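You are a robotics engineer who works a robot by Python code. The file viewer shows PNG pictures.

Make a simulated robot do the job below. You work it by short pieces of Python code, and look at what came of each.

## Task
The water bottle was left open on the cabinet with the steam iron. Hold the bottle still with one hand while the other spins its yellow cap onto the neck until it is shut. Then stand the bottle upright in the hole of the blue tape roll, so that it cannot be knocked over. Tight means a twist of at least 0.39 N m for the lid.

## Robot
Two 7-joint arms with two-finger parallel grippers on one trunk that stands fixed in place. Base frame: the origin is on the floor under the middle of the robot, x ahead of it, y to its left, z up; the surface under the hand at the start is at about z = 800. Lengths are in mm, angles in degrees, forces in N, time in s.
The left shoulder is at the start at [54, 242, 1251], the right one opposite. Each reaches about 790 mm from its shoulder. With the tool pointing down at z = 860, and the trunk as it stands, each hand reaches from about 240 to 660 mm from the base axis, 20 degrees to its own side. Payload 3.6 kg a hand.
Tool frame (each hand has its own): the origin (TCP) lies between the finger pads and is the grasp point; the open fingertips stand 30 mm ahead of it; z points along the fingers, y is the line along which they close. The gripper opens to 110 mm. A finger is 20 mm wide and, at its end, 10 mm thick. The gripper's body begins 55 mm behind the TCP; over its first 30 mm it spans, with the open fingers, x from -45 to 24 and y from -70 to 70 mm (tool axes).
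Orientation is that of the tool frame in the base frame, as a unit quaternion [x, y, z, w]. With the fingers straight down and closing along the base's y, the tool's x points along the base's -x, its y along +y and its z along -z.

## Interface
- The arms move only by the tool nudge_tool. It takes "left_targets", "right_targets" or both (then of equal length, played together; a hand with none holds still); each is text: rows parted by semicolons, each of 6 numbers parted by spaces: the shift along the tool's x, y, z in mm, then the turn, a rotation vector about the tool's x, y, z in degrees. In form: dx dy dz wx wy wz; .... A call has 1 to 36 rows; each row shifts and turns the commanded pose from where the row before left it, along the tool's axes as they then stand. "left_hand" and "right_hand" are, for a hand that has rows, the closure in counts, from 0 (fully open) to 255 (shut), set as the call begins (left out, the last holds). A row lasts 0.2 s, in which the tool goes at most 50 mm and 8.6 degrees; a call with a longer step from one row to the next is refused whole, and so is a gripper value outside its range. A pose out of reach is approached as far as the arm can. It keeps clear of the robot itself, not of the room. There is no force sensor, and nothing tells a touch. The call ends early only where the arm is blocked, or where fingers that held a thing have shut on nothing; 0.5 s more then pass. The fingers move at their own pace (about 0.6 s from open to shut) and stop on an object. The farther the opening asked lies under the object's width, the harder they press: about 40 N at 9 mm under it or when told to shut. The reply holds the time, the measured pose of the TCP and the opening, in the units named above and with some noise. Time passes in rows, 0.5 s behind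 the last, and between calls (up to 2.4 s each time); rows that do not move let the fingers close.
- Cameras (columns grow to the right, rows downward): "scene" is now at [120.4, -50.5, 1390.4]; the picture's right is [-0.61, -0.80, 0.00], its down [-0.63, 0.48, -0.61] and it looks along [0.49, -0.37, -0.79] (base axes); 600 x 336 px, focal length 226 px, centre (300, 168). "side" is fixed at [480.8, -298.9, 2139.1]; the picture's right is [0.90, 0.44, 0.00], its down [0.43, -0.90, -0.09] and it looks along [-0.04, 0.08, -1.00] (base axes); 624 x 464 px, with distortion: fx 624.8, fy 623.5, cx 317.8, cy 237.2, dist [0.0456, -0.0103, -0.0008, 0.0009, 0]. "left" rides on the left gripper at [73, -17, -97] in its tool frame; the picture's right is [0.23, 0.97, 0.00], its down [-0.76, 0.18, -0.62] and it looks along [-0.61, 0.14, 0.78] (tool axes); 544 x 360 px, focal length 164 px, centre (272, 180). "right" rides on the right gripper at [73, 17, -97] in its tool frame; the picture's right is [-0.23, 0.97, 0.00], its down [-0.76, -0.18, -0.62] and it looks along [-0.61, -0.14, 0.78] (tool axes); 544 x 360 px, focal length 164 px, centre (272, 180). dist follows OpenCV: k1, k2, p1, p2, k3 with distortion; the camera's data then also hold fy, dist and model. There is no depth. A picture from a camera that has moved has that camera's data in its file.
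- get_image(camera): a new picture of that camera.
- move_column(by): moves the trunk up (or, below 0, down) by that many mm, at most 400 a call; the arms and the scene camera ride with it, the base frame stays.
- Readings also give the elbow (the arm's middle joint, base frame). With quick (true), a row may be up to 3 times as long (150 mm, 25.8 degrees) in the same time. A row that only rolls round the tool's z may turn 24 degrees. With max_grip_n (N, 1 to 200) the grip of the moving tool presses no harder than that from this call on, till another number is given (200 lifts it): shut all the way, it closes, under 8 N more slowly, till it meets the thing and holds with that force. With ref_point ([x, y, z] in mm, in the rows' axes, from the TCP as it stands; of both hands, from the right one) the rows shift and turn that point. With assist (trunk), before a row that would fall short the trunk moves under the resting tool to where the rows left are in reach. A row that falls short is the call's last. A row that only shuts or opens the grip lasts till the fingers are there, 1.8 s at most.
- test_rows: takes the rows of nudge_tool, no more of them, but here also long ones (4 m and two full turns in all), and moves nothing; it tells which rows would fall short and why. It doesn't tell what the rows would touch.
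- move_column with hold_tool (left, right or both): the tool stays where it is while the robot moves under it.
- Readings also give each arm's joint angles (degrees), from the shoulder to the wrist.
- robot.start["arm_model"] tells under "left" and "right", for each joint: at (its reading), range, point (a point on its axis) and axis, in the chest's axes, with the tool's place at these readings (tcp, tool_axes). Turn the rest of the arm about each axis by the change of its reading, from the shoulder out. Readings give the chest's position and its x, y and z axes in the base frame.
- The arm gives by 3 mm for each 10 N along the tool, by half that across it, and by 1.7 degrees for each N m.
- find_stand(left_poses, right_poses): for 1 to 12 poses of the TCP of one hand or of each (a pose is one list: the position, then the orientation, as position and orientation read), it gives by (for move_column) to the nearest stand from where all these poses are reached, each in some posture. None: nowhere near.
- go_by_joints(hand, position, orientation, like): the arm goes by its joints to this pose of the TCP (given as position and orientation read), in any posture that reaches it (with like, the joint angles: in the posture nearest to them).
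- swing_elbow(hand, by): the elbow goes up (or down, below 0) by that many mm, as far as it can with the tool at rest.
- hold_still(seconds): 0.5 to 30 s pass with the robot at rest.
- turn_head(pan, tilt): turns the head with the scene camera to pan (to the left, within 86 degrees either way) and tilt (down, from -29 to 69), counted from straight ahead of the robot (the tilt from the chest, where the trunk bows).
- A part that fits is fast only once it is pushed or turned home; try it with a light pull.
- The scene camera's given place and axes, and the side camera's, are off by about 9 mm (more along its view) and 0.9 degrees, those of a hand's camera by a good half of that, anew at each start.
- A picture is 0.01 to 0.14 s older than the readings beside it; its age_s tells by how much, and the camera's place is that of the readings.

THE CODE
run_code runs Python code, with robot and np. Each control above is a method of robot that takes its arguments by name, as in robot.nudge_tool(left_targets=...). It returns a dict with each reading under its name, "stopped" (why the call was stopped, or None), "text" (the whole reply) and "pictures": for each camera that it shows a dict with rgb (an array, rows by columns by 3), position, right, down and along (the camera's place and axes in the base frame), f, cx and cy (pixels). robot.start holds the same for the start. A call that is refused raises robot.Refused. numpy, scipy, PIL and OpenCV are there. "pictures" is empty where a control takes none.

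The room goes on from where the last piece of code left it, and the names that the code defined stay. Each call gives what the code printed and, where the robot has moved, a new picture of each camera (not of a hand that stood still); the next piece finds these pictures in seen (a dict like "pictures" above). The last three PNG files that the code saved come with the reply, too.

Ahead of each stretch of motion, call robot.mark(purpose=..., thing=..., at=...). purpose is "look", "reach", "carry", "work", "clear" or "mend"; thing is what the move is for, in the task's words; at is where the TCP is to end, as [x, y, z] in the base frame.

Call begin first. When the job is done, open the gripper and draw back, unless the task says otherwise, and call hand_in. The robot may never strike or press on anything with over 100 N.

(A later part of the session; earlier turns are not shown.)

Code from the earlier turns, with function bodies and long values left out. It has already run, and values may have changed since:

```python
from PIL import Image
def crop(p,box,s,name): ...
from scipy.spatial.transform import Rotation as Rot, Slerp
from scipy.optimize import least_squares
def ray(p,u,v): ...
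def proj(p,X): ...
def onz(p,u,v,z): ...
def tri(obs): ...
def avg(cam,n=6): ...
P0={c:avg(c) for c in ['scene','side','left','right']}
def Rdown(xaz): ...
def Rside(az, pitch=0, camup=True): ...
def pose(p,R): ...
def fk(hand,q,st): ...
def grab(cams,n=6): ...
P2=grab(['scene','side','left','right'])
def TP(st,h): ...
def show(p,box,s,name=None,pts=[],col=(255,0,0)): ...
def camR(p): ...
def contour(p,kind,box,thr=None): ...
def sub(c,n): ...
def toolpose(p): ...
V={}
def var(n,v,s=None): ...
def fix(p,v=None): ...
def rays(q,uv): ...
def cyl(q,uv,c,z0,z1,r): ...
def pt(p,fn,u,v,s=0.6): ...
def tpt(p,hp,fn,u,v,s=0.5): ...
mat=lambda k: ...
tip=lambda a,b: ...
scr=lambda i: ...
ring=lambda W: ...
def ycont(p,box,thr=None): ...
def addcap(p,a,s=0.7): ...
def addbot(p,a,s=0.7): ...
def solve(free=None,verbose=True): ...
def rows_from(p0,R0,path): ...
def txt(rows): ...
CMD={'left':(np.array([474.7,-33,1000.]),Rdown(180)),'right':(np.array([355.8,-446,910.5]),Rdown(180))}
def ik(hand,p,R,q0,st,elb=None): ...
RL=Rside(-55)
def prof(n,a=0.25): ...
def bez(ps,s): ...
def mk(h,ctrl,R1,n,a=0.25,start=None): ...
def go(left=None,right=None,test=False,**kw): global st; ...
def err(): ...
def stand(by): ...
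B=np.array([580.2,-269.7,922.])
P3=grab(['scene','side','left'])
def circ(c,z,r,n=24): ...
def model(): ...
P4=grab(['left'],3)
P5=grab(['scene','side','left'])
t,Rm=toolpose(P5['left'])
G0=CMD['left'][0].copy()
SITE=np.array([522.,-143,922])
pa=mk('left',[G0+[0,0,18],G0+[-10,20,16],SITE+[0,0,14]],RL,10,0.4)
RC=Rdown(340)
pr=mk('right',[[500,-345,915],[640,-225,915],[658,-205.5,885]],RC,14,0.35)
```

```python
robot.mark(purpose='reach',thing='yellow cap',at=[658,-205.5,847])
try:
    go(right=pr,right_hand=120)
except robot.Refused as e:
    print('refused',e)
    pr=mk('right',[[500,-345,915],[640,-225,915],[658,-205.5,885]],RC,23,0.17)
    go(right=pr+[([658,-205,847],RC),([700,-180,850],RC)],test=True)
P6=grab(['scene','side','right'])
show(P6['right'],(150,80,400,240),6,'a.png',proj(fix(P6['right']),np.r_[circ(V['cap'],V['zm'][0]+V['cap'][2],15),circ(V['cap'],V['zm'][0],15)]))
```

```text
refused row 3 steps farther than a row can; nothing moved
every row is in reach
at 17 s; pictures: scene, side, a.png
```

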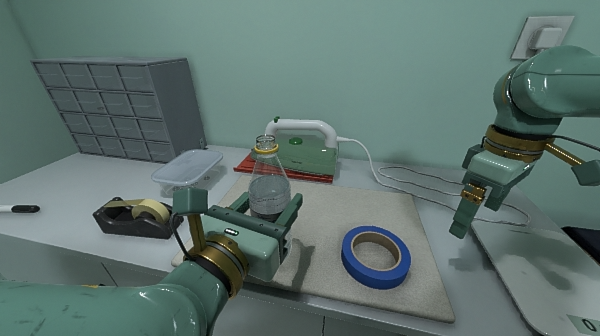

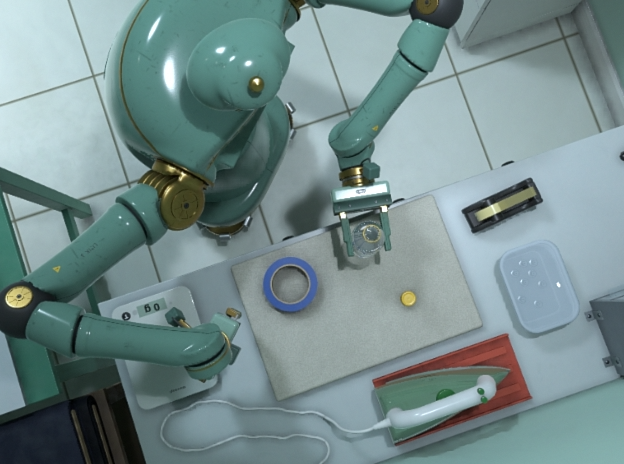

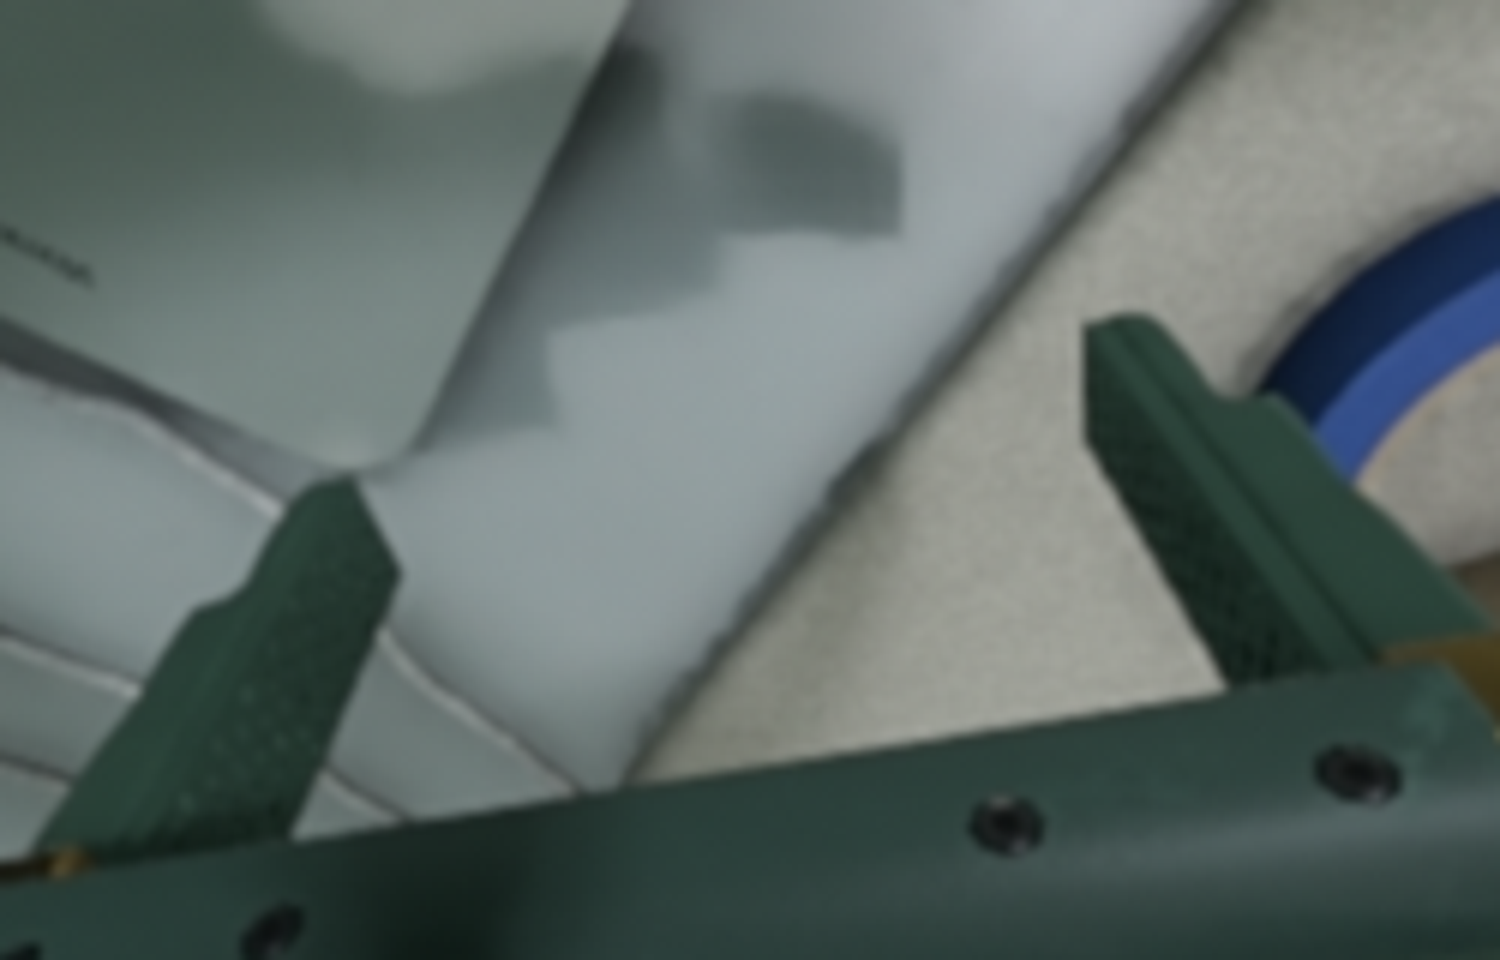

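```python
go(right=pr,right_hand=120)
P6=grab(['scene','side','right'])
show(P6['right'],(150,80,400,240),6,'a.png',proj(fix(P6['right']),np.r_[circ(V['cap'],V['zm'][0]+V['cap'][2],15),circ(V['cap'],V['zm'][0],15)]))
```

```text
t: 23.2
left_position: [522.9, -142.4, 935.9]
left_orientation: [0.63, -0.328, 0.625, 0.325]
left_opening: 60.1
left_joint angles: [137.6, 6.8, -119.6, 121.4, 146.6, 67.5, 113.1]
left_elbow: [445.4, 253.8, 1095.2]
right_position: [656.3, -206.6, 883.8]
right_orientation: [0.985, -0.175, 0.001, 0.004]
right_opening: 58.1
right_joint angles: [104.2, 26.6, -55.2, 75.4, 145.9, -162.6, -44.5]
right_elbow: [447.4, -361.1, 952.0]
right joints allow a turn about the tool's z of: [280.0, -120.0]
trunk travel left (down, up): [-96.0, 667.0]
chest position: [139.3, -0.6, 983.1]
chest axes: [[0.9231, 0.0001, -0.3846], [0.0, 1.0, 0.0002], [0.3846, -0.0002, 0.9231]]
head pan, tilt: [-32.0, 29.9]
stopped None
left err [ 0.9  0.6 -0.1] [0.4  0.25 0.02]
right err [-1.7 -1.1 -1.2] [-0.47 -0.03 -0.15]
at 23 s; pictures: scene, right, side, a.png
```

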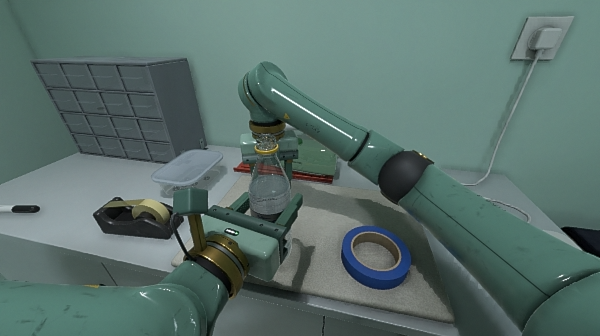

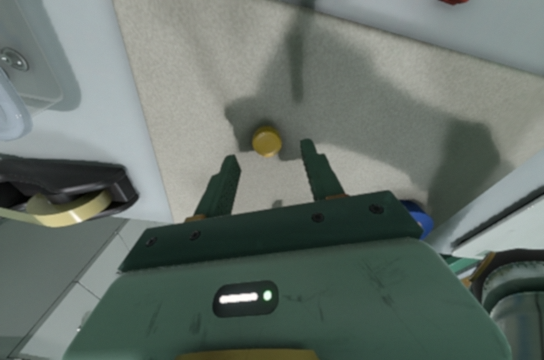

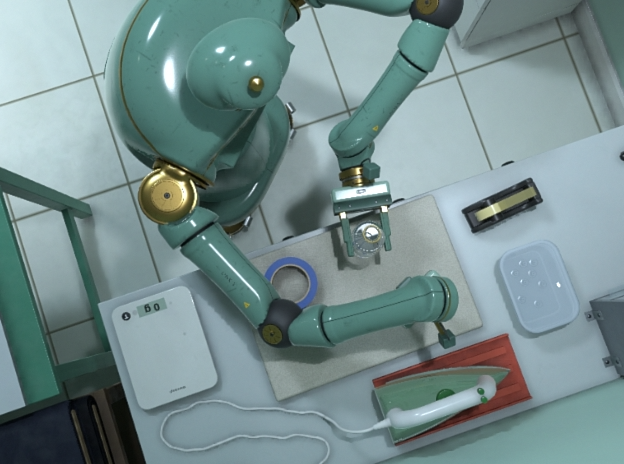

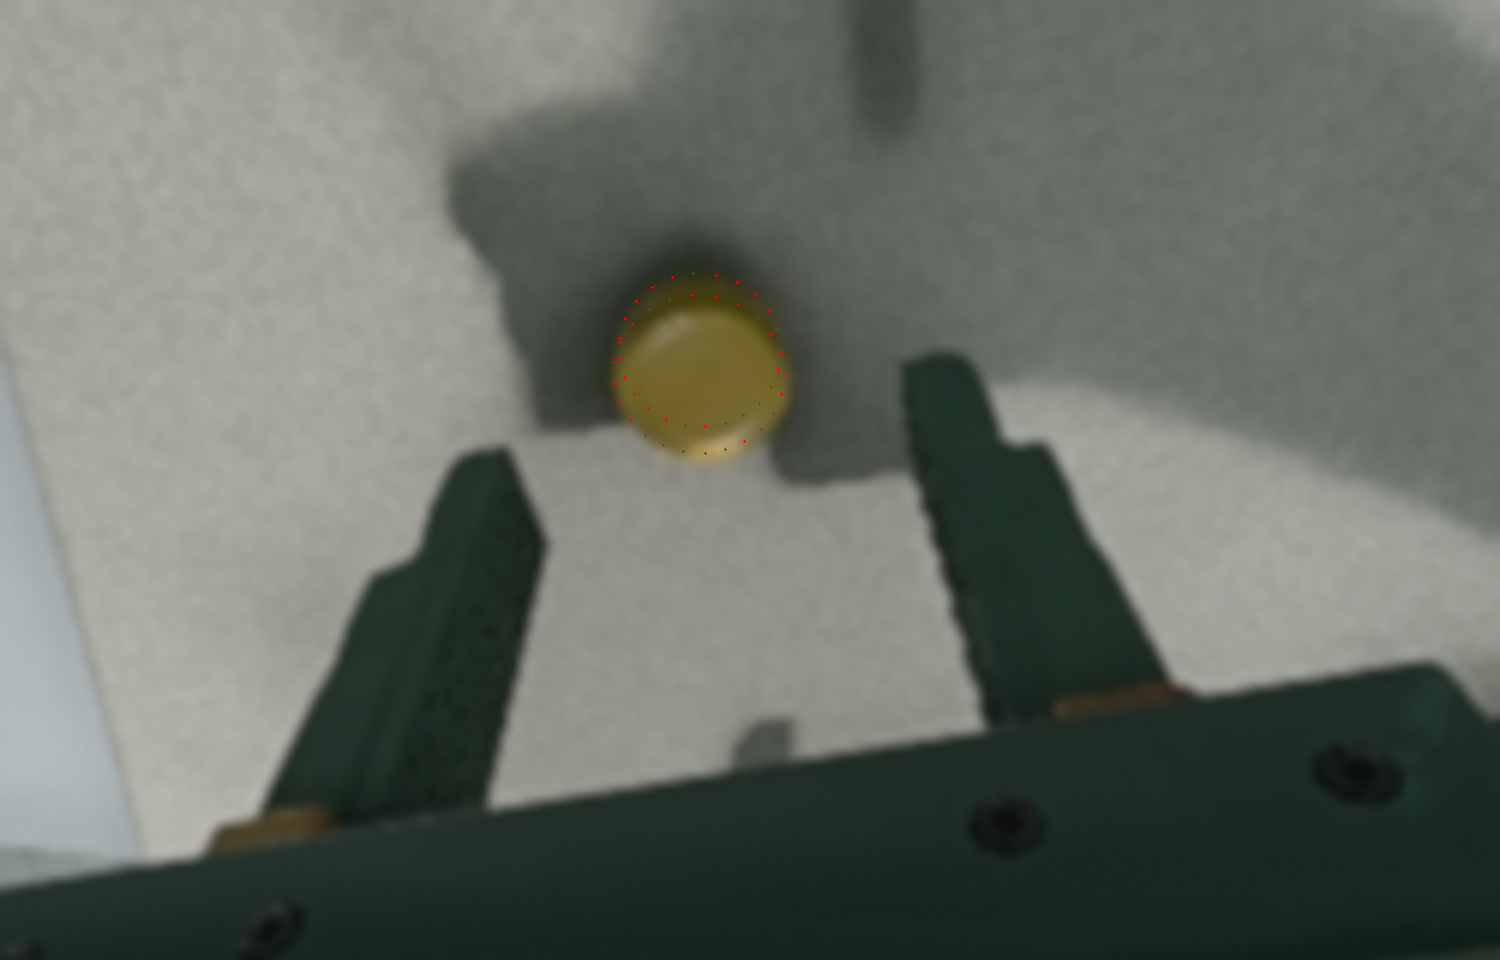

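```python
P6.update(grab(['left']))
Image.fromarray(np.hstack([show(p['left'],(190,0,380,220),4) for p in (P5,P6)])).save('a.png')
a=sub(ycont(P6['right'],(243,117,292,166)),24);addcap(P6['right'],a,0.6)
tpt(P6['right'],P6['right'],lambda W:W['tip']*[1,-1,1]+[0,26,0],150+508/6,80+447/6,.4)
tpt(P6['right'],P6['right'],lambda W:W['tip']*[-1,-1,1]+[0,26,0],150+549/6,80+545/6,.4)
tpt(P6['right'],P6['right'],lambda W:W['tip']*[1,1,1]-[0,26,0],150+900/6,80+364/6,.4)
pt(P3['left'],lambda W:W['knob'],526/3,149/3)
pt(P3['left'],mat('BL'),362/3,411/3,1)
addbot(P3['left'],[(729/3,380/3),(721/3,450/3),(881/3,410/3),(858/3,480/3)])
tpt(P3['left'],P2['right'],tip(-1,-1),1254/3,501/3,.8)
solve()
q=fix(P6['right'])
ed=np.array([np.r_[V[a_]+(V[b_]-V[a_])*s,V['zm']] for a_,b_ in [('FL','BL'),('BL','BR'),('BR','FR')] for s in np.linspace(0,1,30)])
show(P6['right'],(0,0,544,240),3,'b.png',np.r_[proj(q,ed),a])
t,Rm=toolpose(P6['right']);print(t,(Rot.from_matrix(Rm)*RC.inv()).as_rotvec(degrees=True))
```

```text
scene [-11.09  -1.57 -18.93  -0.29   0.05   0.2 ] +- [0.59 0.66 0.51 0.07 0.07 0.07]
side [ 1.34 -1.77  8.37  0.61  0.37 -0.42] +- [3.97 5.57 3.23 0.25 0.18 0.14]
left [ 3.44  4.95 -3.8  -0.03 -0.06 -0.29] +- [0.2  0.37 0.59 0.09 0.07 0.07]
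right [ 1.74  2.15 -6.18  0.35  0.56 -0.05] +- [0.3  0.38 0.61 0.1  0.11 0.09]
zm [816.21] +- [0.65]
tape [ 423.71 -286.65  839.7    42.16   55.14] +- [0.42 0.49 0.82 0.19 0.38]
cap [ 657.52 -205.39    9.84   15.51] +- [0.27 0.23 0.67 0.18]
bot [ 579.89 -269.58 1014.06 1028.02   31.92] +- [0.67 0.72 0.97 0.95 0.31]
FL [605.88  18.05] +- [0.96 0.7 ]
FR [ 293.7  -309.56] +- [0.7  0.88]
BR [ 506.59 -511.49] +- [0.97 1.07]
BL [ 818.72 -186.08] +- [1.27 0.93]
screw [ 22.81  25.31  46.11 -63.64] +- [0.51 0.24 0.41 0.6 ]
tip [ 9.51 55.97 29.85] +- [0.13 0.2  0.43]
knob [ 831.52 -308.56  951.98] +- [1.37 0.93 0.91]
led [ 24.  10. -90.] +- [20. 20. 20.]
big 3 right [2.37 0.68]
big 15 scene [ 0.54 -2.22]
big 20 right [ 2.15 -0.06]
[ 656.39 -207.18  883.62] [-0.41 -0.09 -0.26]
at 23 s; pictures: a.png, b.png
```

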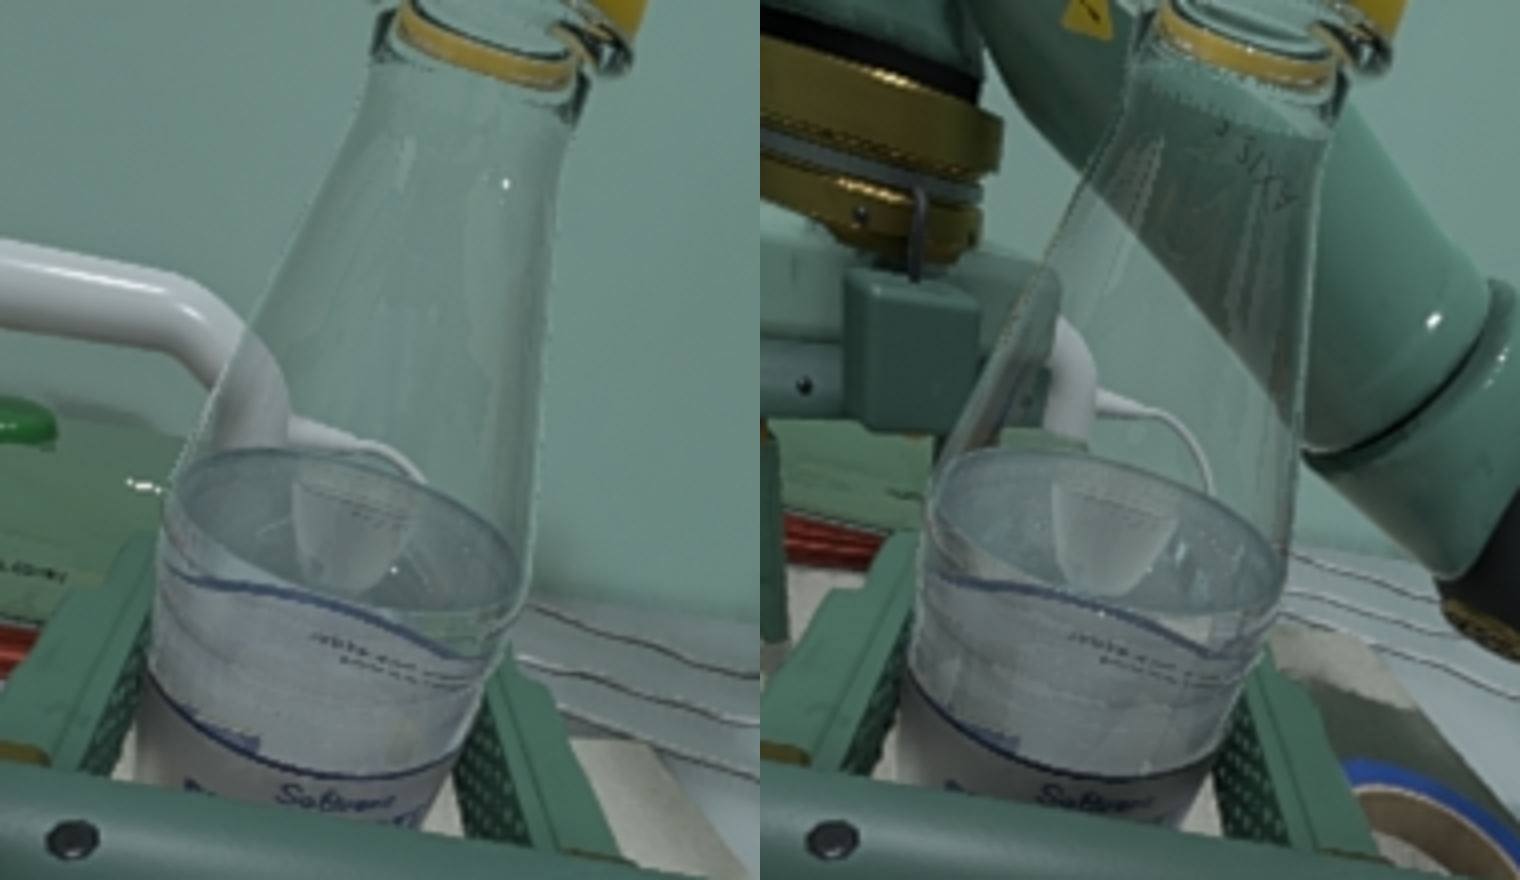

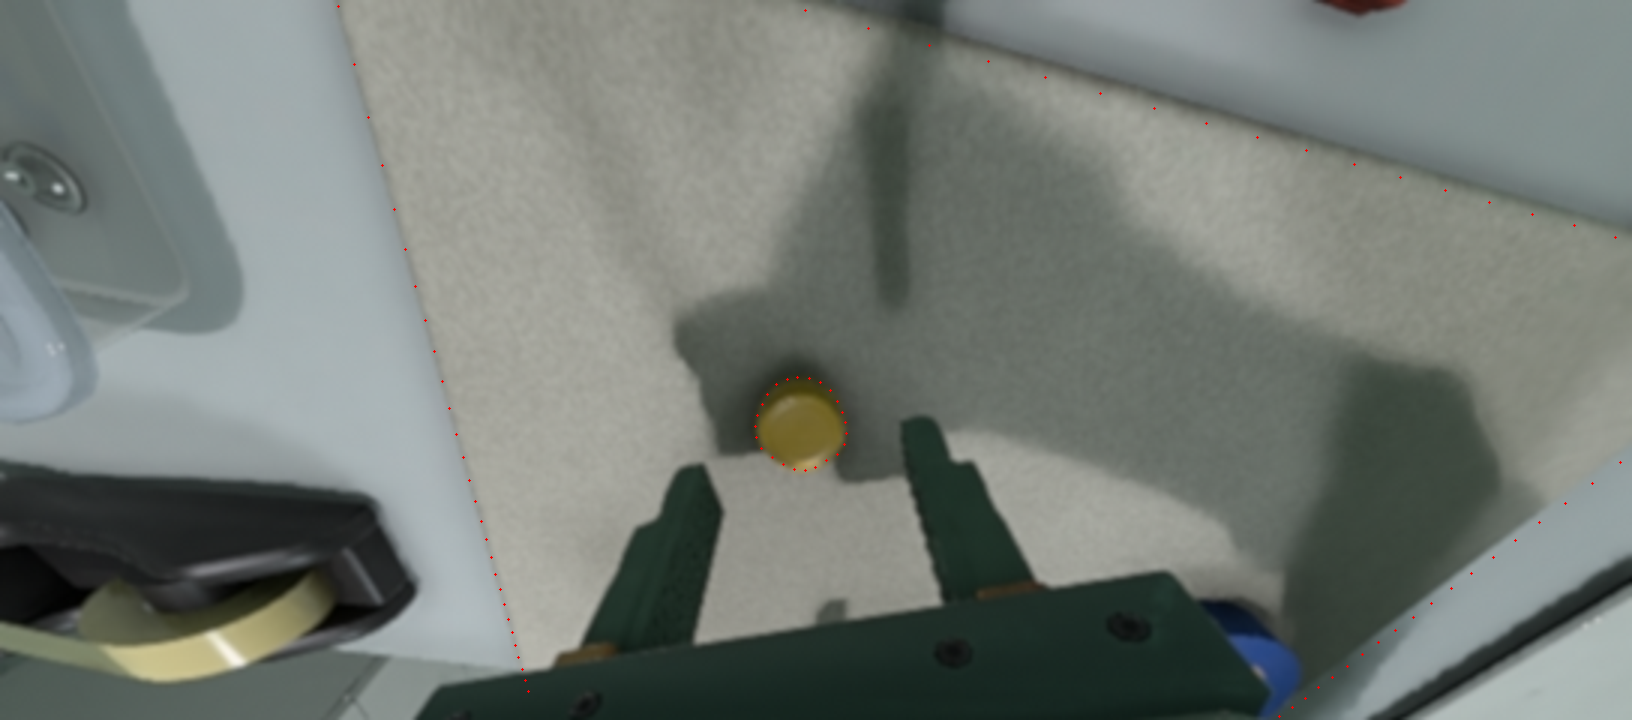

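```python
CMD['right']=(np.array([656.8,-206.7,884.3]),Rot.from_rotvec([-0.33,0,-0.1],degrees=True)*RC)
go(right=mk('right',[[657.5,-205.4,847.3]],RC,5,0.45))
P7=grab(['right','left'],10)
t,Rm=toolpose(P7['right']);print(t,(Rot.from_matrix(Rm)*RC.inv()).as_rotvec(degrees=True))
cm=np.r_[circ(V['cap'],V['zm'][0]+V['cap'][2],15.5),circ(V['cap'],V['zm'][0],15.5)]
show(P7['right'],(190,110,360,220),8,'a.png',proj(fix(P7['right']),cm))
show(P7['left'],(100,70,270,200),8,'b.png',proj(fix(P7['left']),cm))
```

```text
t: 24.6
left_position: [522.9, -142.3, 936.0]
left_orientation: [0.629, -0.327, 0.626, 0.326]
left_opening: 60.1
left_joint angles: [137.4, 6.8, -119.7, 121.3, 146.4, 67.5, 113.2]
left_elbow: [445.4, 253.8, 1095.2]
right_position: [657.2, -205.2, 847.4]
right_orientation: [0.985, -0.171, 0.0, 0.0]
right_opening: 58.1
right_joint angles: [100.5, 27.8, -57.2, 77.1, 133.4, -149.2, -56.6]
right_elbow: [442.2, -367.4, 931.7]
right joints allow a turn about the tool's z of: [280.0, -120.0]
trunk travel left (down, up): [-96.0, 667.0]
chest position: [138.9, 0.4, 983.7]
chest axes: [[0.9236, 0.0001, -0.3833], [0.0, 1.0, 0.0001], [0.3833, -0.0001, 0.9236]]
head pan, tilt: [-32.0, 29.9]
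stopped None
left err [0.9 0.7 0. ] [0.18 0.18 0.02]
right err [-0.3  0.2  0.1] [0.  0.  0.3]
[ 656.85 -204.6   845.25] [ 0.02 -0.15  0.24]
at 25 s; pictures: scene, right, side, a.png, b.png
```

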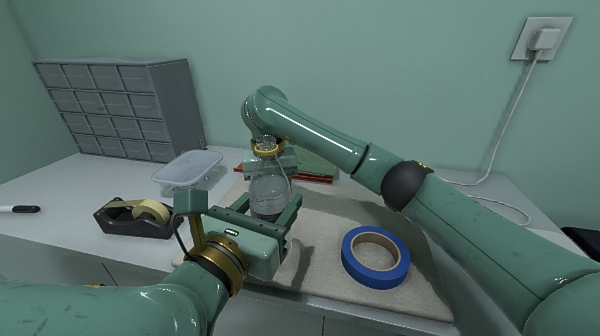

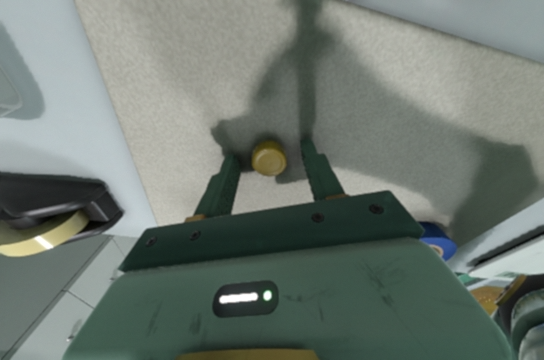

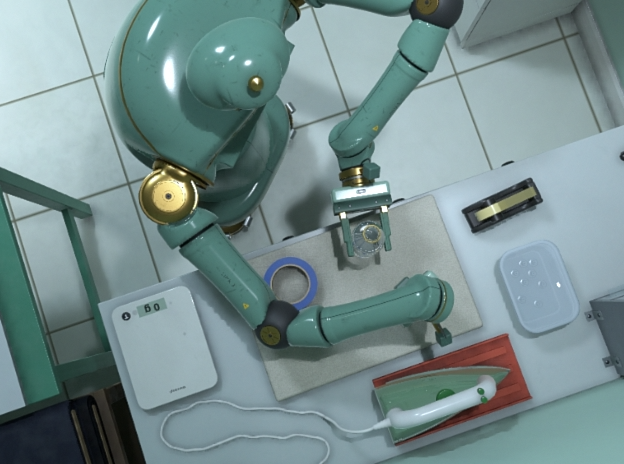

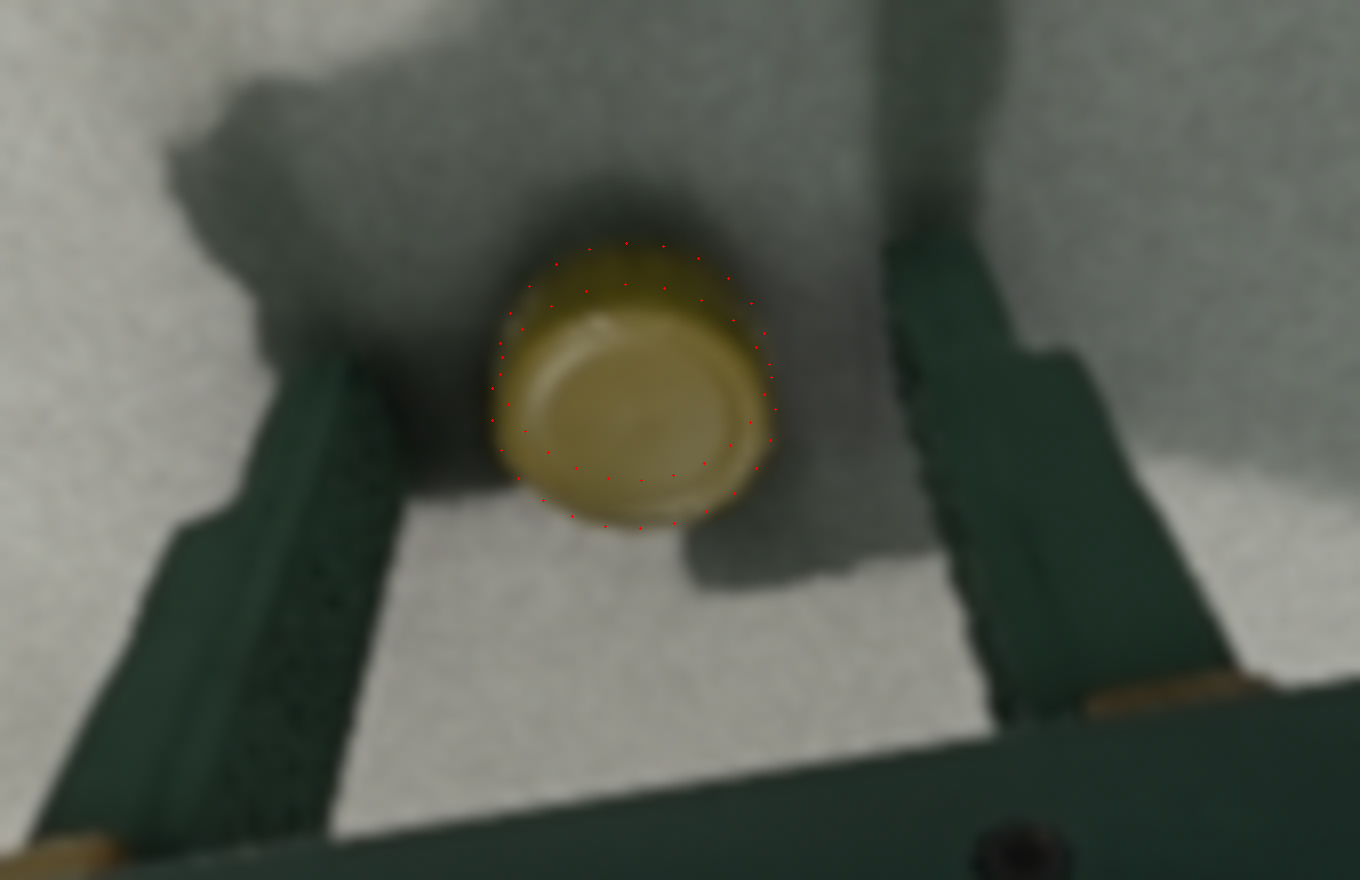

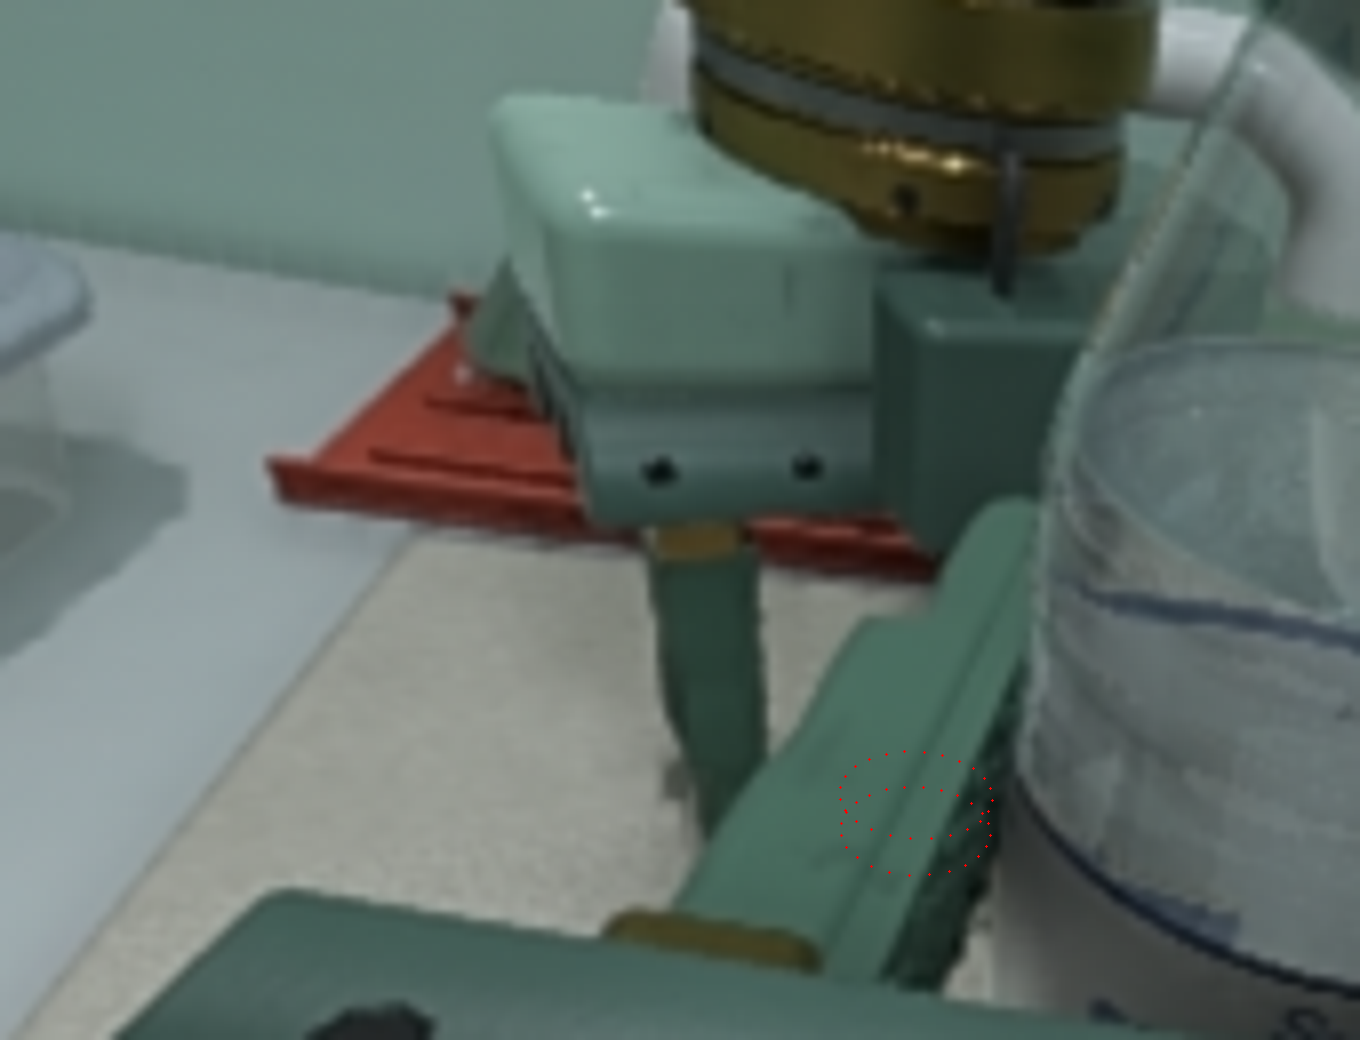

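```python
go(right=[CMD['right']],right_hand=255,max_grip_n=40)
P8=grab(['right'],10)
t,Rm=toolpose(P8['right']);print(t,(Rot.from_matrix(Rm)*RC.inv()).as_rotvec(degrees=True))
print([robot.get_image(camera='right')['pictures']['right']['position'] for i in range(3)])
show(P8['right'],(190,110,360,220),8,'a.png',proj(fix(P8['right']),cm))
```

```text
t: 25.4
left_position: [522.9, -142.4, 935.8]
left_orientation: [0.629, -0.328, 0.625, 0.326]
left_opening: 60.1
left_joint angles: [137.4, 6.8, -119.7, 121.3, 146.4, 67.5, 113.2]
left_elbow: [445.4, 253.8, 1095.2]
right_position: [658.3, -204.4, 847.3]
right_orientation: [0.985, -0.172, -0.001, 0.0]
right_opening: 30.2
right_joint angles: [100.6, 27.8, -57.2, 76.8, 133.6, -149.3, -56.7]
right_elbow: [441.8, -365.3, 932.0]
right joints allow a turn about the tool's z of: [280.0, -120.0]
trunk travel left (down, up): [-96.0, 667.0]
chest position: [139.1, 0.3, 983.6]
chest axes: [[0.9235, 0.0001, -0.3836], [0.0, 1.0, 0.0002], [0.3836, -0.0002, 0.9235]]
head pan, tilt: [-32.0, 29.9]
stopped None
left err [ 0.9  0.6 -0.2] [ 0.29  0.21 -0.09]
right err [0.8 1.  0. ] [0.02 0.11 0.19]
[ 657.78 -205.91  846.73] [0.07 0.07 0.22]
[array([ 721.1, -246.6,  943.8]), array([ 721.1, -246.6,  943.8]), array([ 721.1, -246.6,  943.8])]
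at 25 s; pictures: scene, right, left, side, a.png
```

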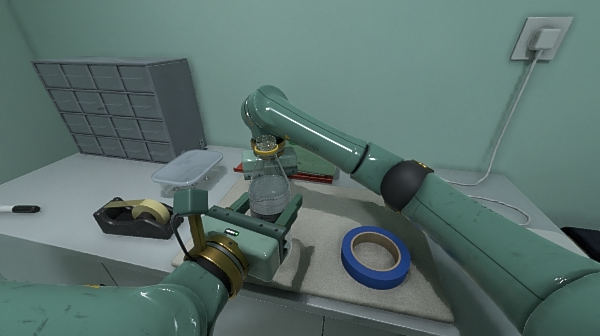

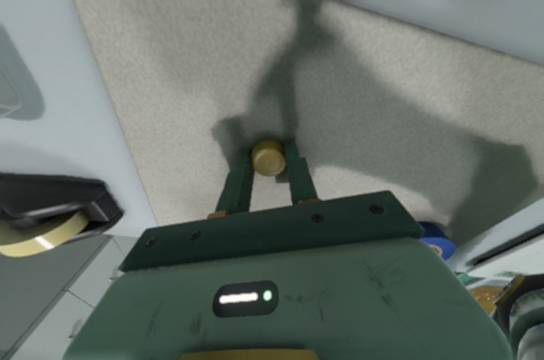

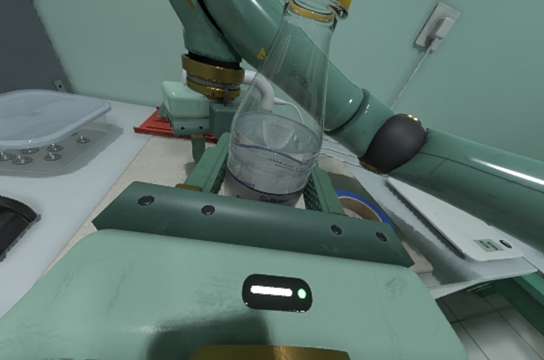

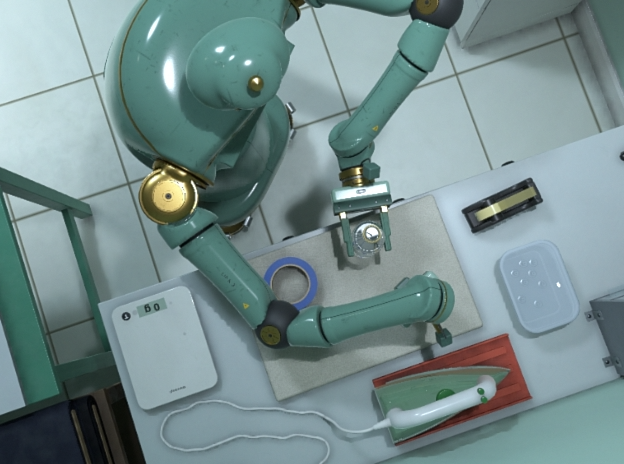

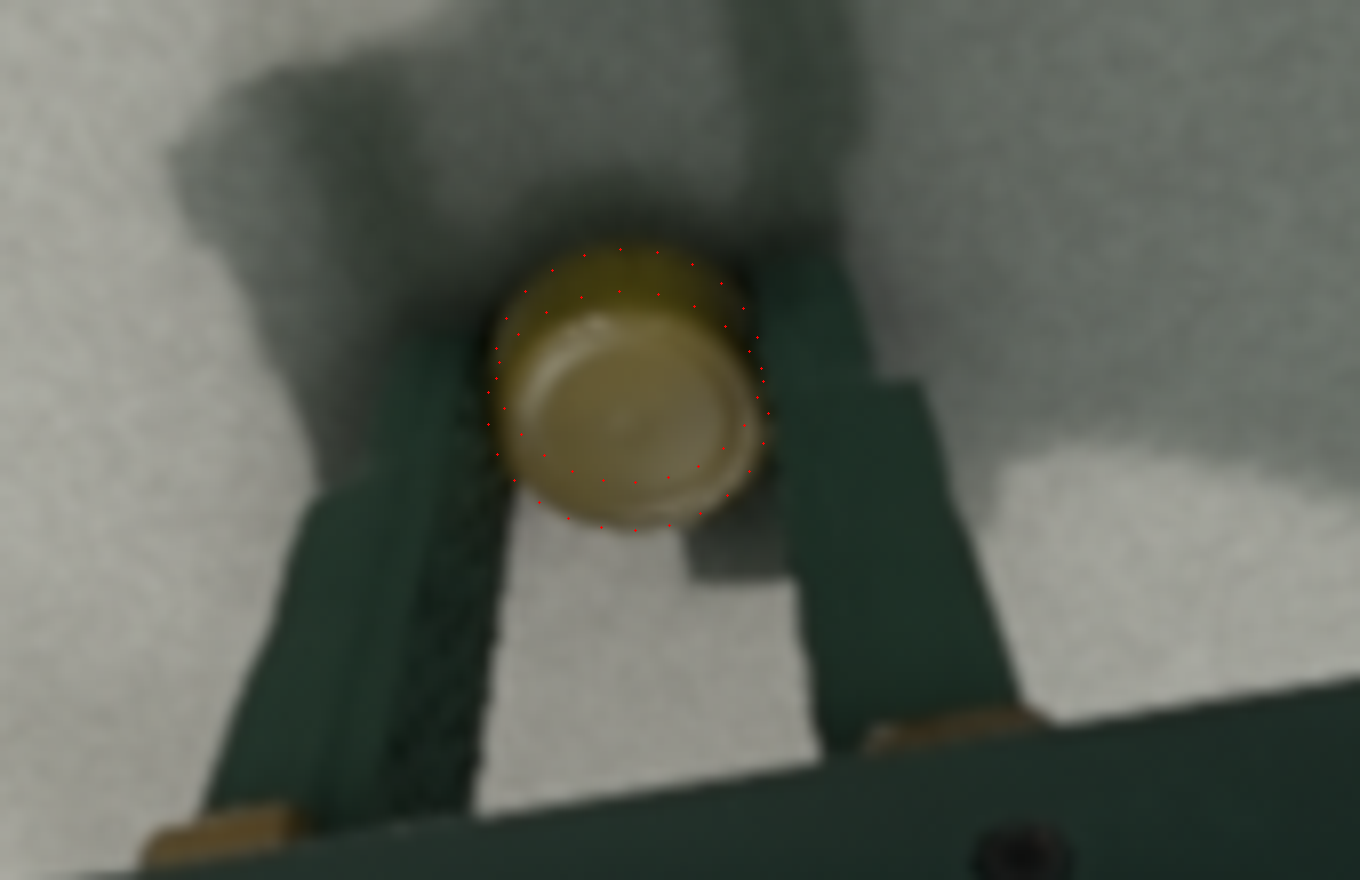

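```python
robot.mark(purpose='carry',thing='yellow cap',at=[523,-144,1055])
st=robot.move_column(by=140,hold_tool='left');print(st['text'],st['stopped']);err()
P9=grab(['scene','side','left','right'],3)
show(P9['scene'],(200,110,360,270),6,'a.png')
```

```text
t: 28.2
left_position: [522.2, -142.0, 934.9]
left_orientation: [0.629, -0.327, 0.625, 0.326]
left_opening: 60.1
left_joint angles: [106.9, 2.4, -130.8, 99.9, 123.8, 65.0, 124.7]
left_elbow: [408.3, 233.9, 1125.1]
right_position: [658.4, -204.4, 987.7]
right_orientation: [0.985, -0.17, 0.001, -0.003]
right_opening: 30.2
right_joint angles: [97.7, 18.8, -63.9, 51.9, 120.8, -134.4, -81.0]
right_elbow: [400.2, -318.7, 1105.9]
trunk travel left (down, up): [-236.0, 527.0]
chest position: [76.8, -0.3, 1122.6]
chest axes: [[0.9772, 0.0, -0.2123], [0.0, 1.0, 0.0002], [0.2123, -0.0002, 0.9772]]
head pan, tilt: [-32.0, 29.9] None
left err [ 0.2  1.  -1.1] [ 0.22  0.25 -0.02]
right err [  0.9   1.  140.4] [ 0.32 -0.17  0.42]
at 28 s; pictures: scene, right, left, side, a.png
```

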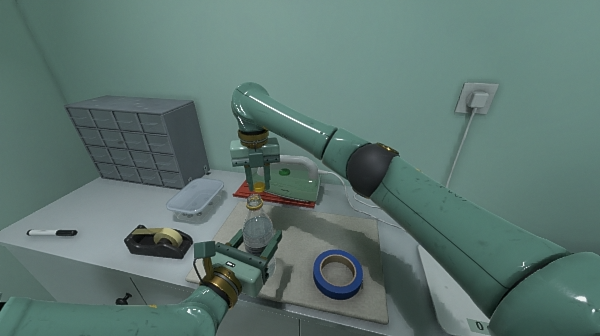

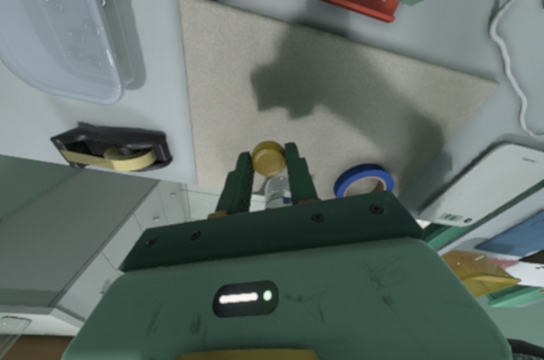

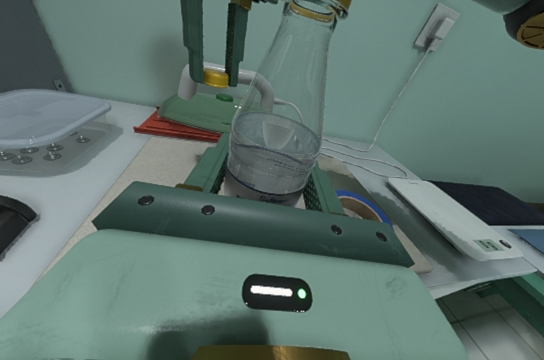

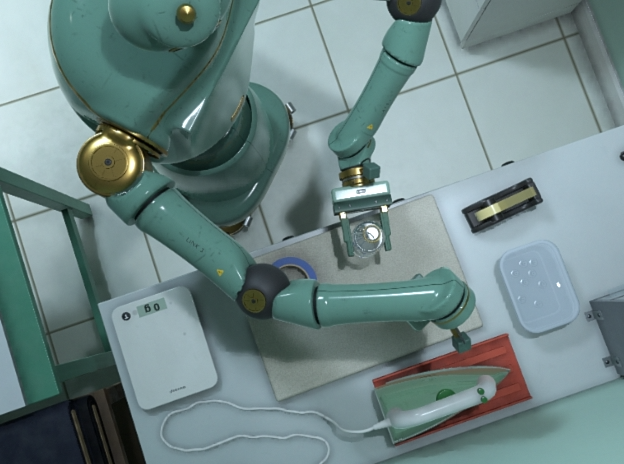

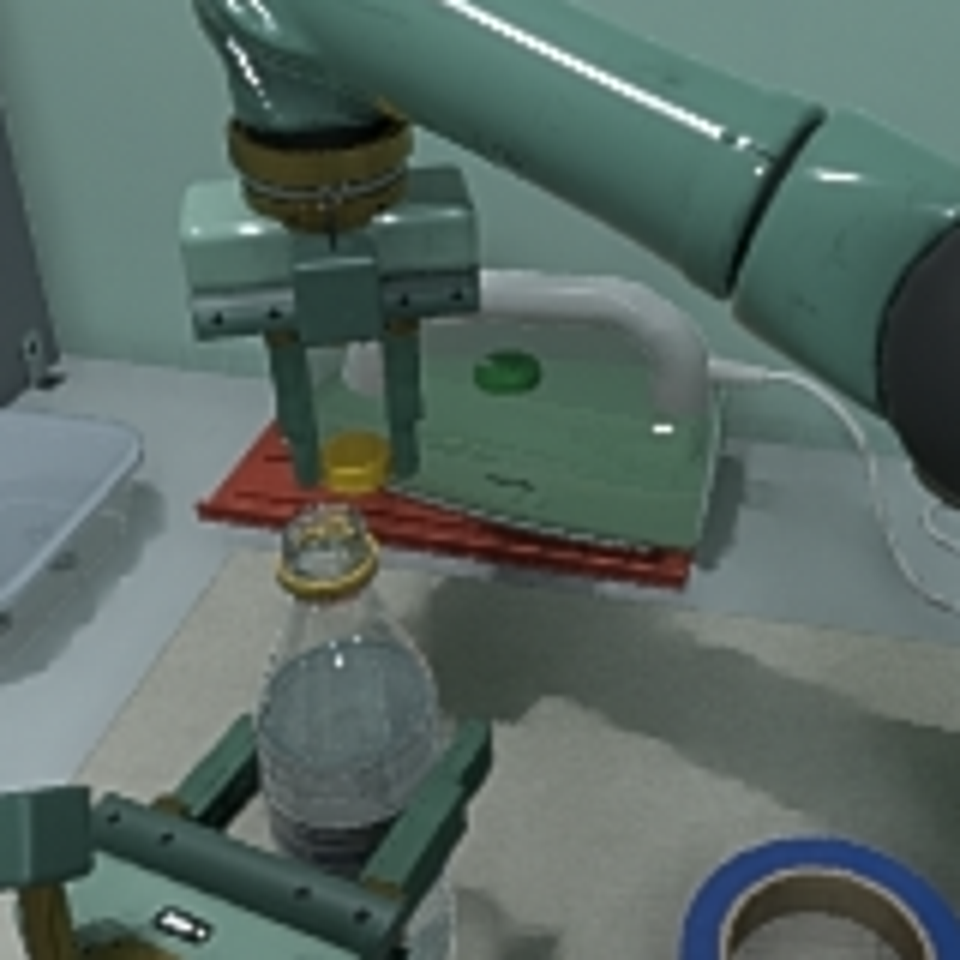

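```python
def intool(q,t,Rm):
    q=dict(q);q['position']=Rm.T@(q['position']-t)
    for k in ['right','down','along']:q[k]=Rm.T@q[k]
    return q
t,Rm=toolpose(P9['right']);print(t,(Rot.from_matrix(Rm)*RC.inv()).as_rotvec(degrees=True))
tl,Rl=toolpose(P9['left']);print(tl,(Rot.from_matrix(Rl)*RL.inv()).as_rotvec(degrees=True))
qr=intool(fix(P9['right']),t,Rm);ql=intool(fix(P9['left']),t,Rm)
ar=sub(ycont(P9['right'],(243,134,294,184)),30);al=sub(ycont(P9['left'],(196,60,236,93),0.5),24)
r=least_squares(lambda x:np.r_[cyl(qr,ar,x[:2],x[2],x[3],x[4]),cyl(ql,al,x[:2],x[2],x[3],x[4])],[0,0,20,31,15.5],loss='soft_l1');print(r.x)
cm=np.r_[circ(r.x,r.x[2],r.x[4]),circ(r.x,r.x[3],r.x[4]),[[a*9.5,b*16,30] for a in(1,-1) for b in (1,-1)]]
Image.fromarray(np.hstack([show(P9['right'],(230,120,310,200),10,None,proj(qr,cm)),show(P9['left'],(175,30,255,110),10,None,proj(ql,cm))])).save('a.png')
qR=np.array(st['right_joint angles'])
for elb in [1120,1160,1220]:
  for z in [1050,1075]:
    q,e=ik('right',np.r_[523,-144,z],Rdown(80),qR,st,elb);print(elb,z,q.round(0),round(e,1))
```

```text
[ 658.26 -205.32  987.51] [ 0.04 -0.2   0.2 ]
[ 521.79 -141.07  934.48] [ 0.09  0.12 -0.03]
[ 2.37  0.42 14.63 29.49 13.17]
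1120 1050 [ 100.   28.  -64.   93.  154. -153. -131.] 0.0
1120 1075 [ 102.   27.  -62.   91.  164. -164. -122.] 0.0
1160 1050 [ 109.   31.  -78.   93.  147. -134. -147.] 0.0
1160 1075 [ 109.   30.  -72.   91.  153. -144. -139.] 0.0
1220 1050 [ 124.   32.  -98.   93.  146. -113. -162.] 0.0
1220 1075 [ 123.   31.  -93.   91.  149. -120. -158.] 0.0
at 28 s; pictures: a.png
```

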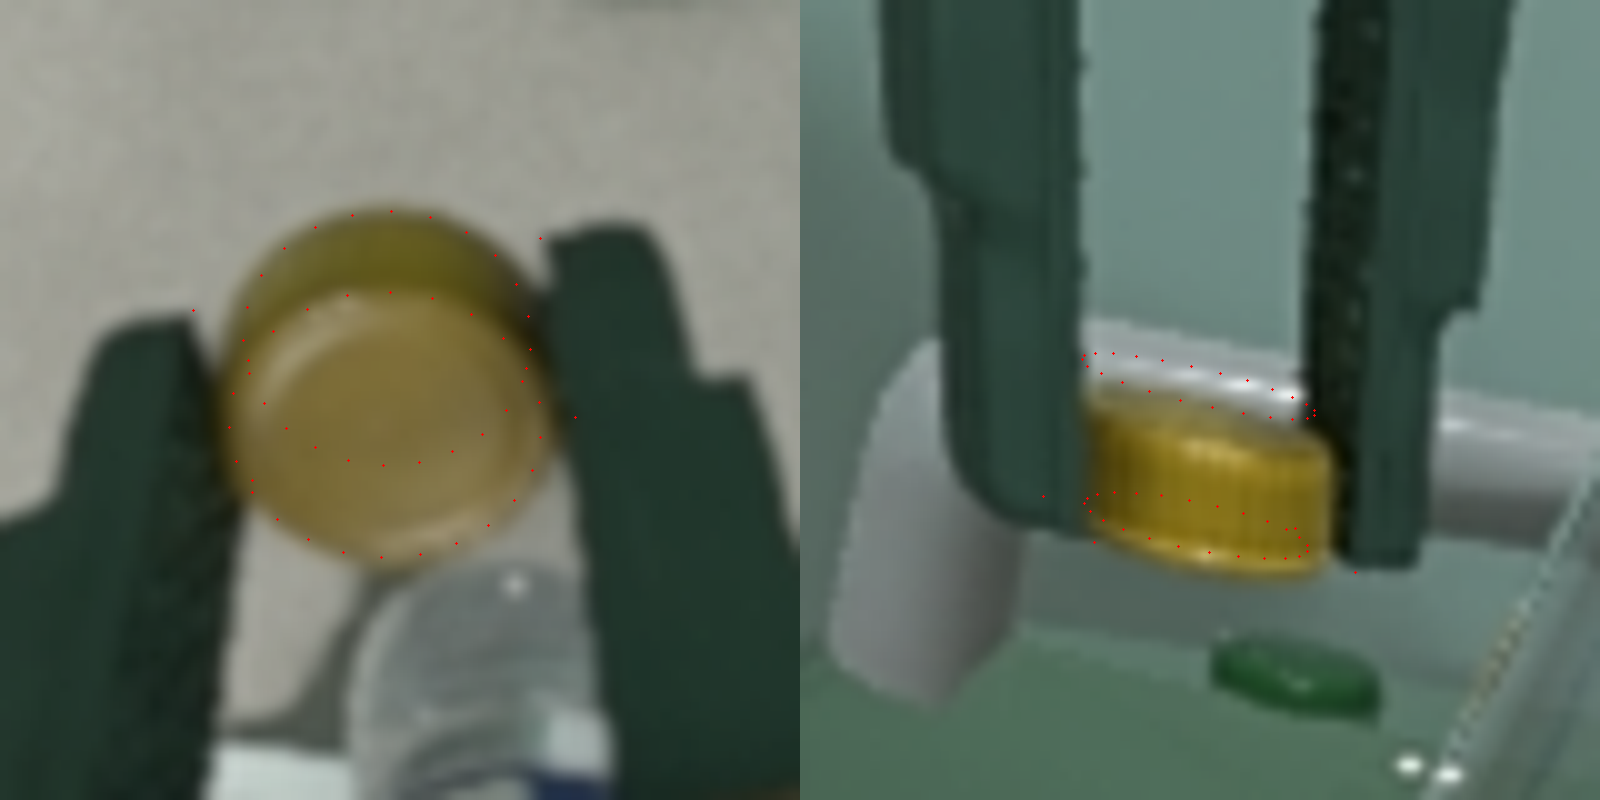

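```python
ar=np.array([(385,199),(310,220),(255,275),(225,360),(222,440),(262,520),(330,562),(390,570),(460,555),(520,510),(548,440),(520,290),(465,225)])/10+[230,120]
r=least_squares(lambda x:cyl(qr,ar,x[:2],x[2],31,x[3]),[0,0,20,15.5]);print(r.x,r.fun)
CMD['right']=(np.array([658.1,-204.9,987.5]),Rot.from_rotvec([0.1,-0.1,0.25],degrees=True)*RC)
CMD['left']=(np.array([522.3,-142.0,935.2]),RL)
RS=Rdown(85)
N=np.array([523.2,-143.5])
pr=mk('right',[[655,-204,1085],[600,-178,1100],np.r_[N+[8,-4],1092],np.r_[N,1073]],RS,16,0.22)
pl=mk('left',[[522.3,-142,922.0]],RL,6,0.45)
for p,R in pr: print(p.round(0),np.linalg.norm(p[:2]-N).round(0))
print(np.abs(np.array(rows_from(*CMD['right'],pr))).max(0))
go(left=pl,right=pr,test=True)
print(robot.test_rows(right_targets=txt(rows_from(*CMD['right'],pr))+';0 0 22 0 0 0;0 0 0 0 0 150;0 0 0 0 0 140')['text'])
```

```text
[ 1.92  0.15 14.12 13.77] [ 0.36 -0.02 -0.3   0.51 -0.16 -0.26  0.01  0.02  0.09  0.13  0.19 -0.47 -0.13]
[ 658. -205.  990.] 148.0
[ 658. -205.  997.] 148.0
[ 656. -204. 1009.] 146.0
[ 653. -203. 1026.] 143.0
[ 647. -200. 1042.] 136.0
[ 639. -196. 1056.] 127.0
[ 628. -191. 1068.] 115.0
[ 615. -185. 1078.] 101.0
[ 601. -179. 1084.] 85.0
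[ 586. -172. 1088.] 69.0
[ 570. -165. 1089.] 52.0
[ 555. -158. 1088.] 35.0
[ 540. -151. 1084.] 18.0
[ 529. -146. 1080.] 7.0
[ 524. -144. 1075.] 1.0
[ 523. -144. 1073.] 0.0
[ 9.39 16.87 16.57  0.    0.01  8.35]
every row is in reach
every row is in reach
at 28 s; pictures: scene, side
```

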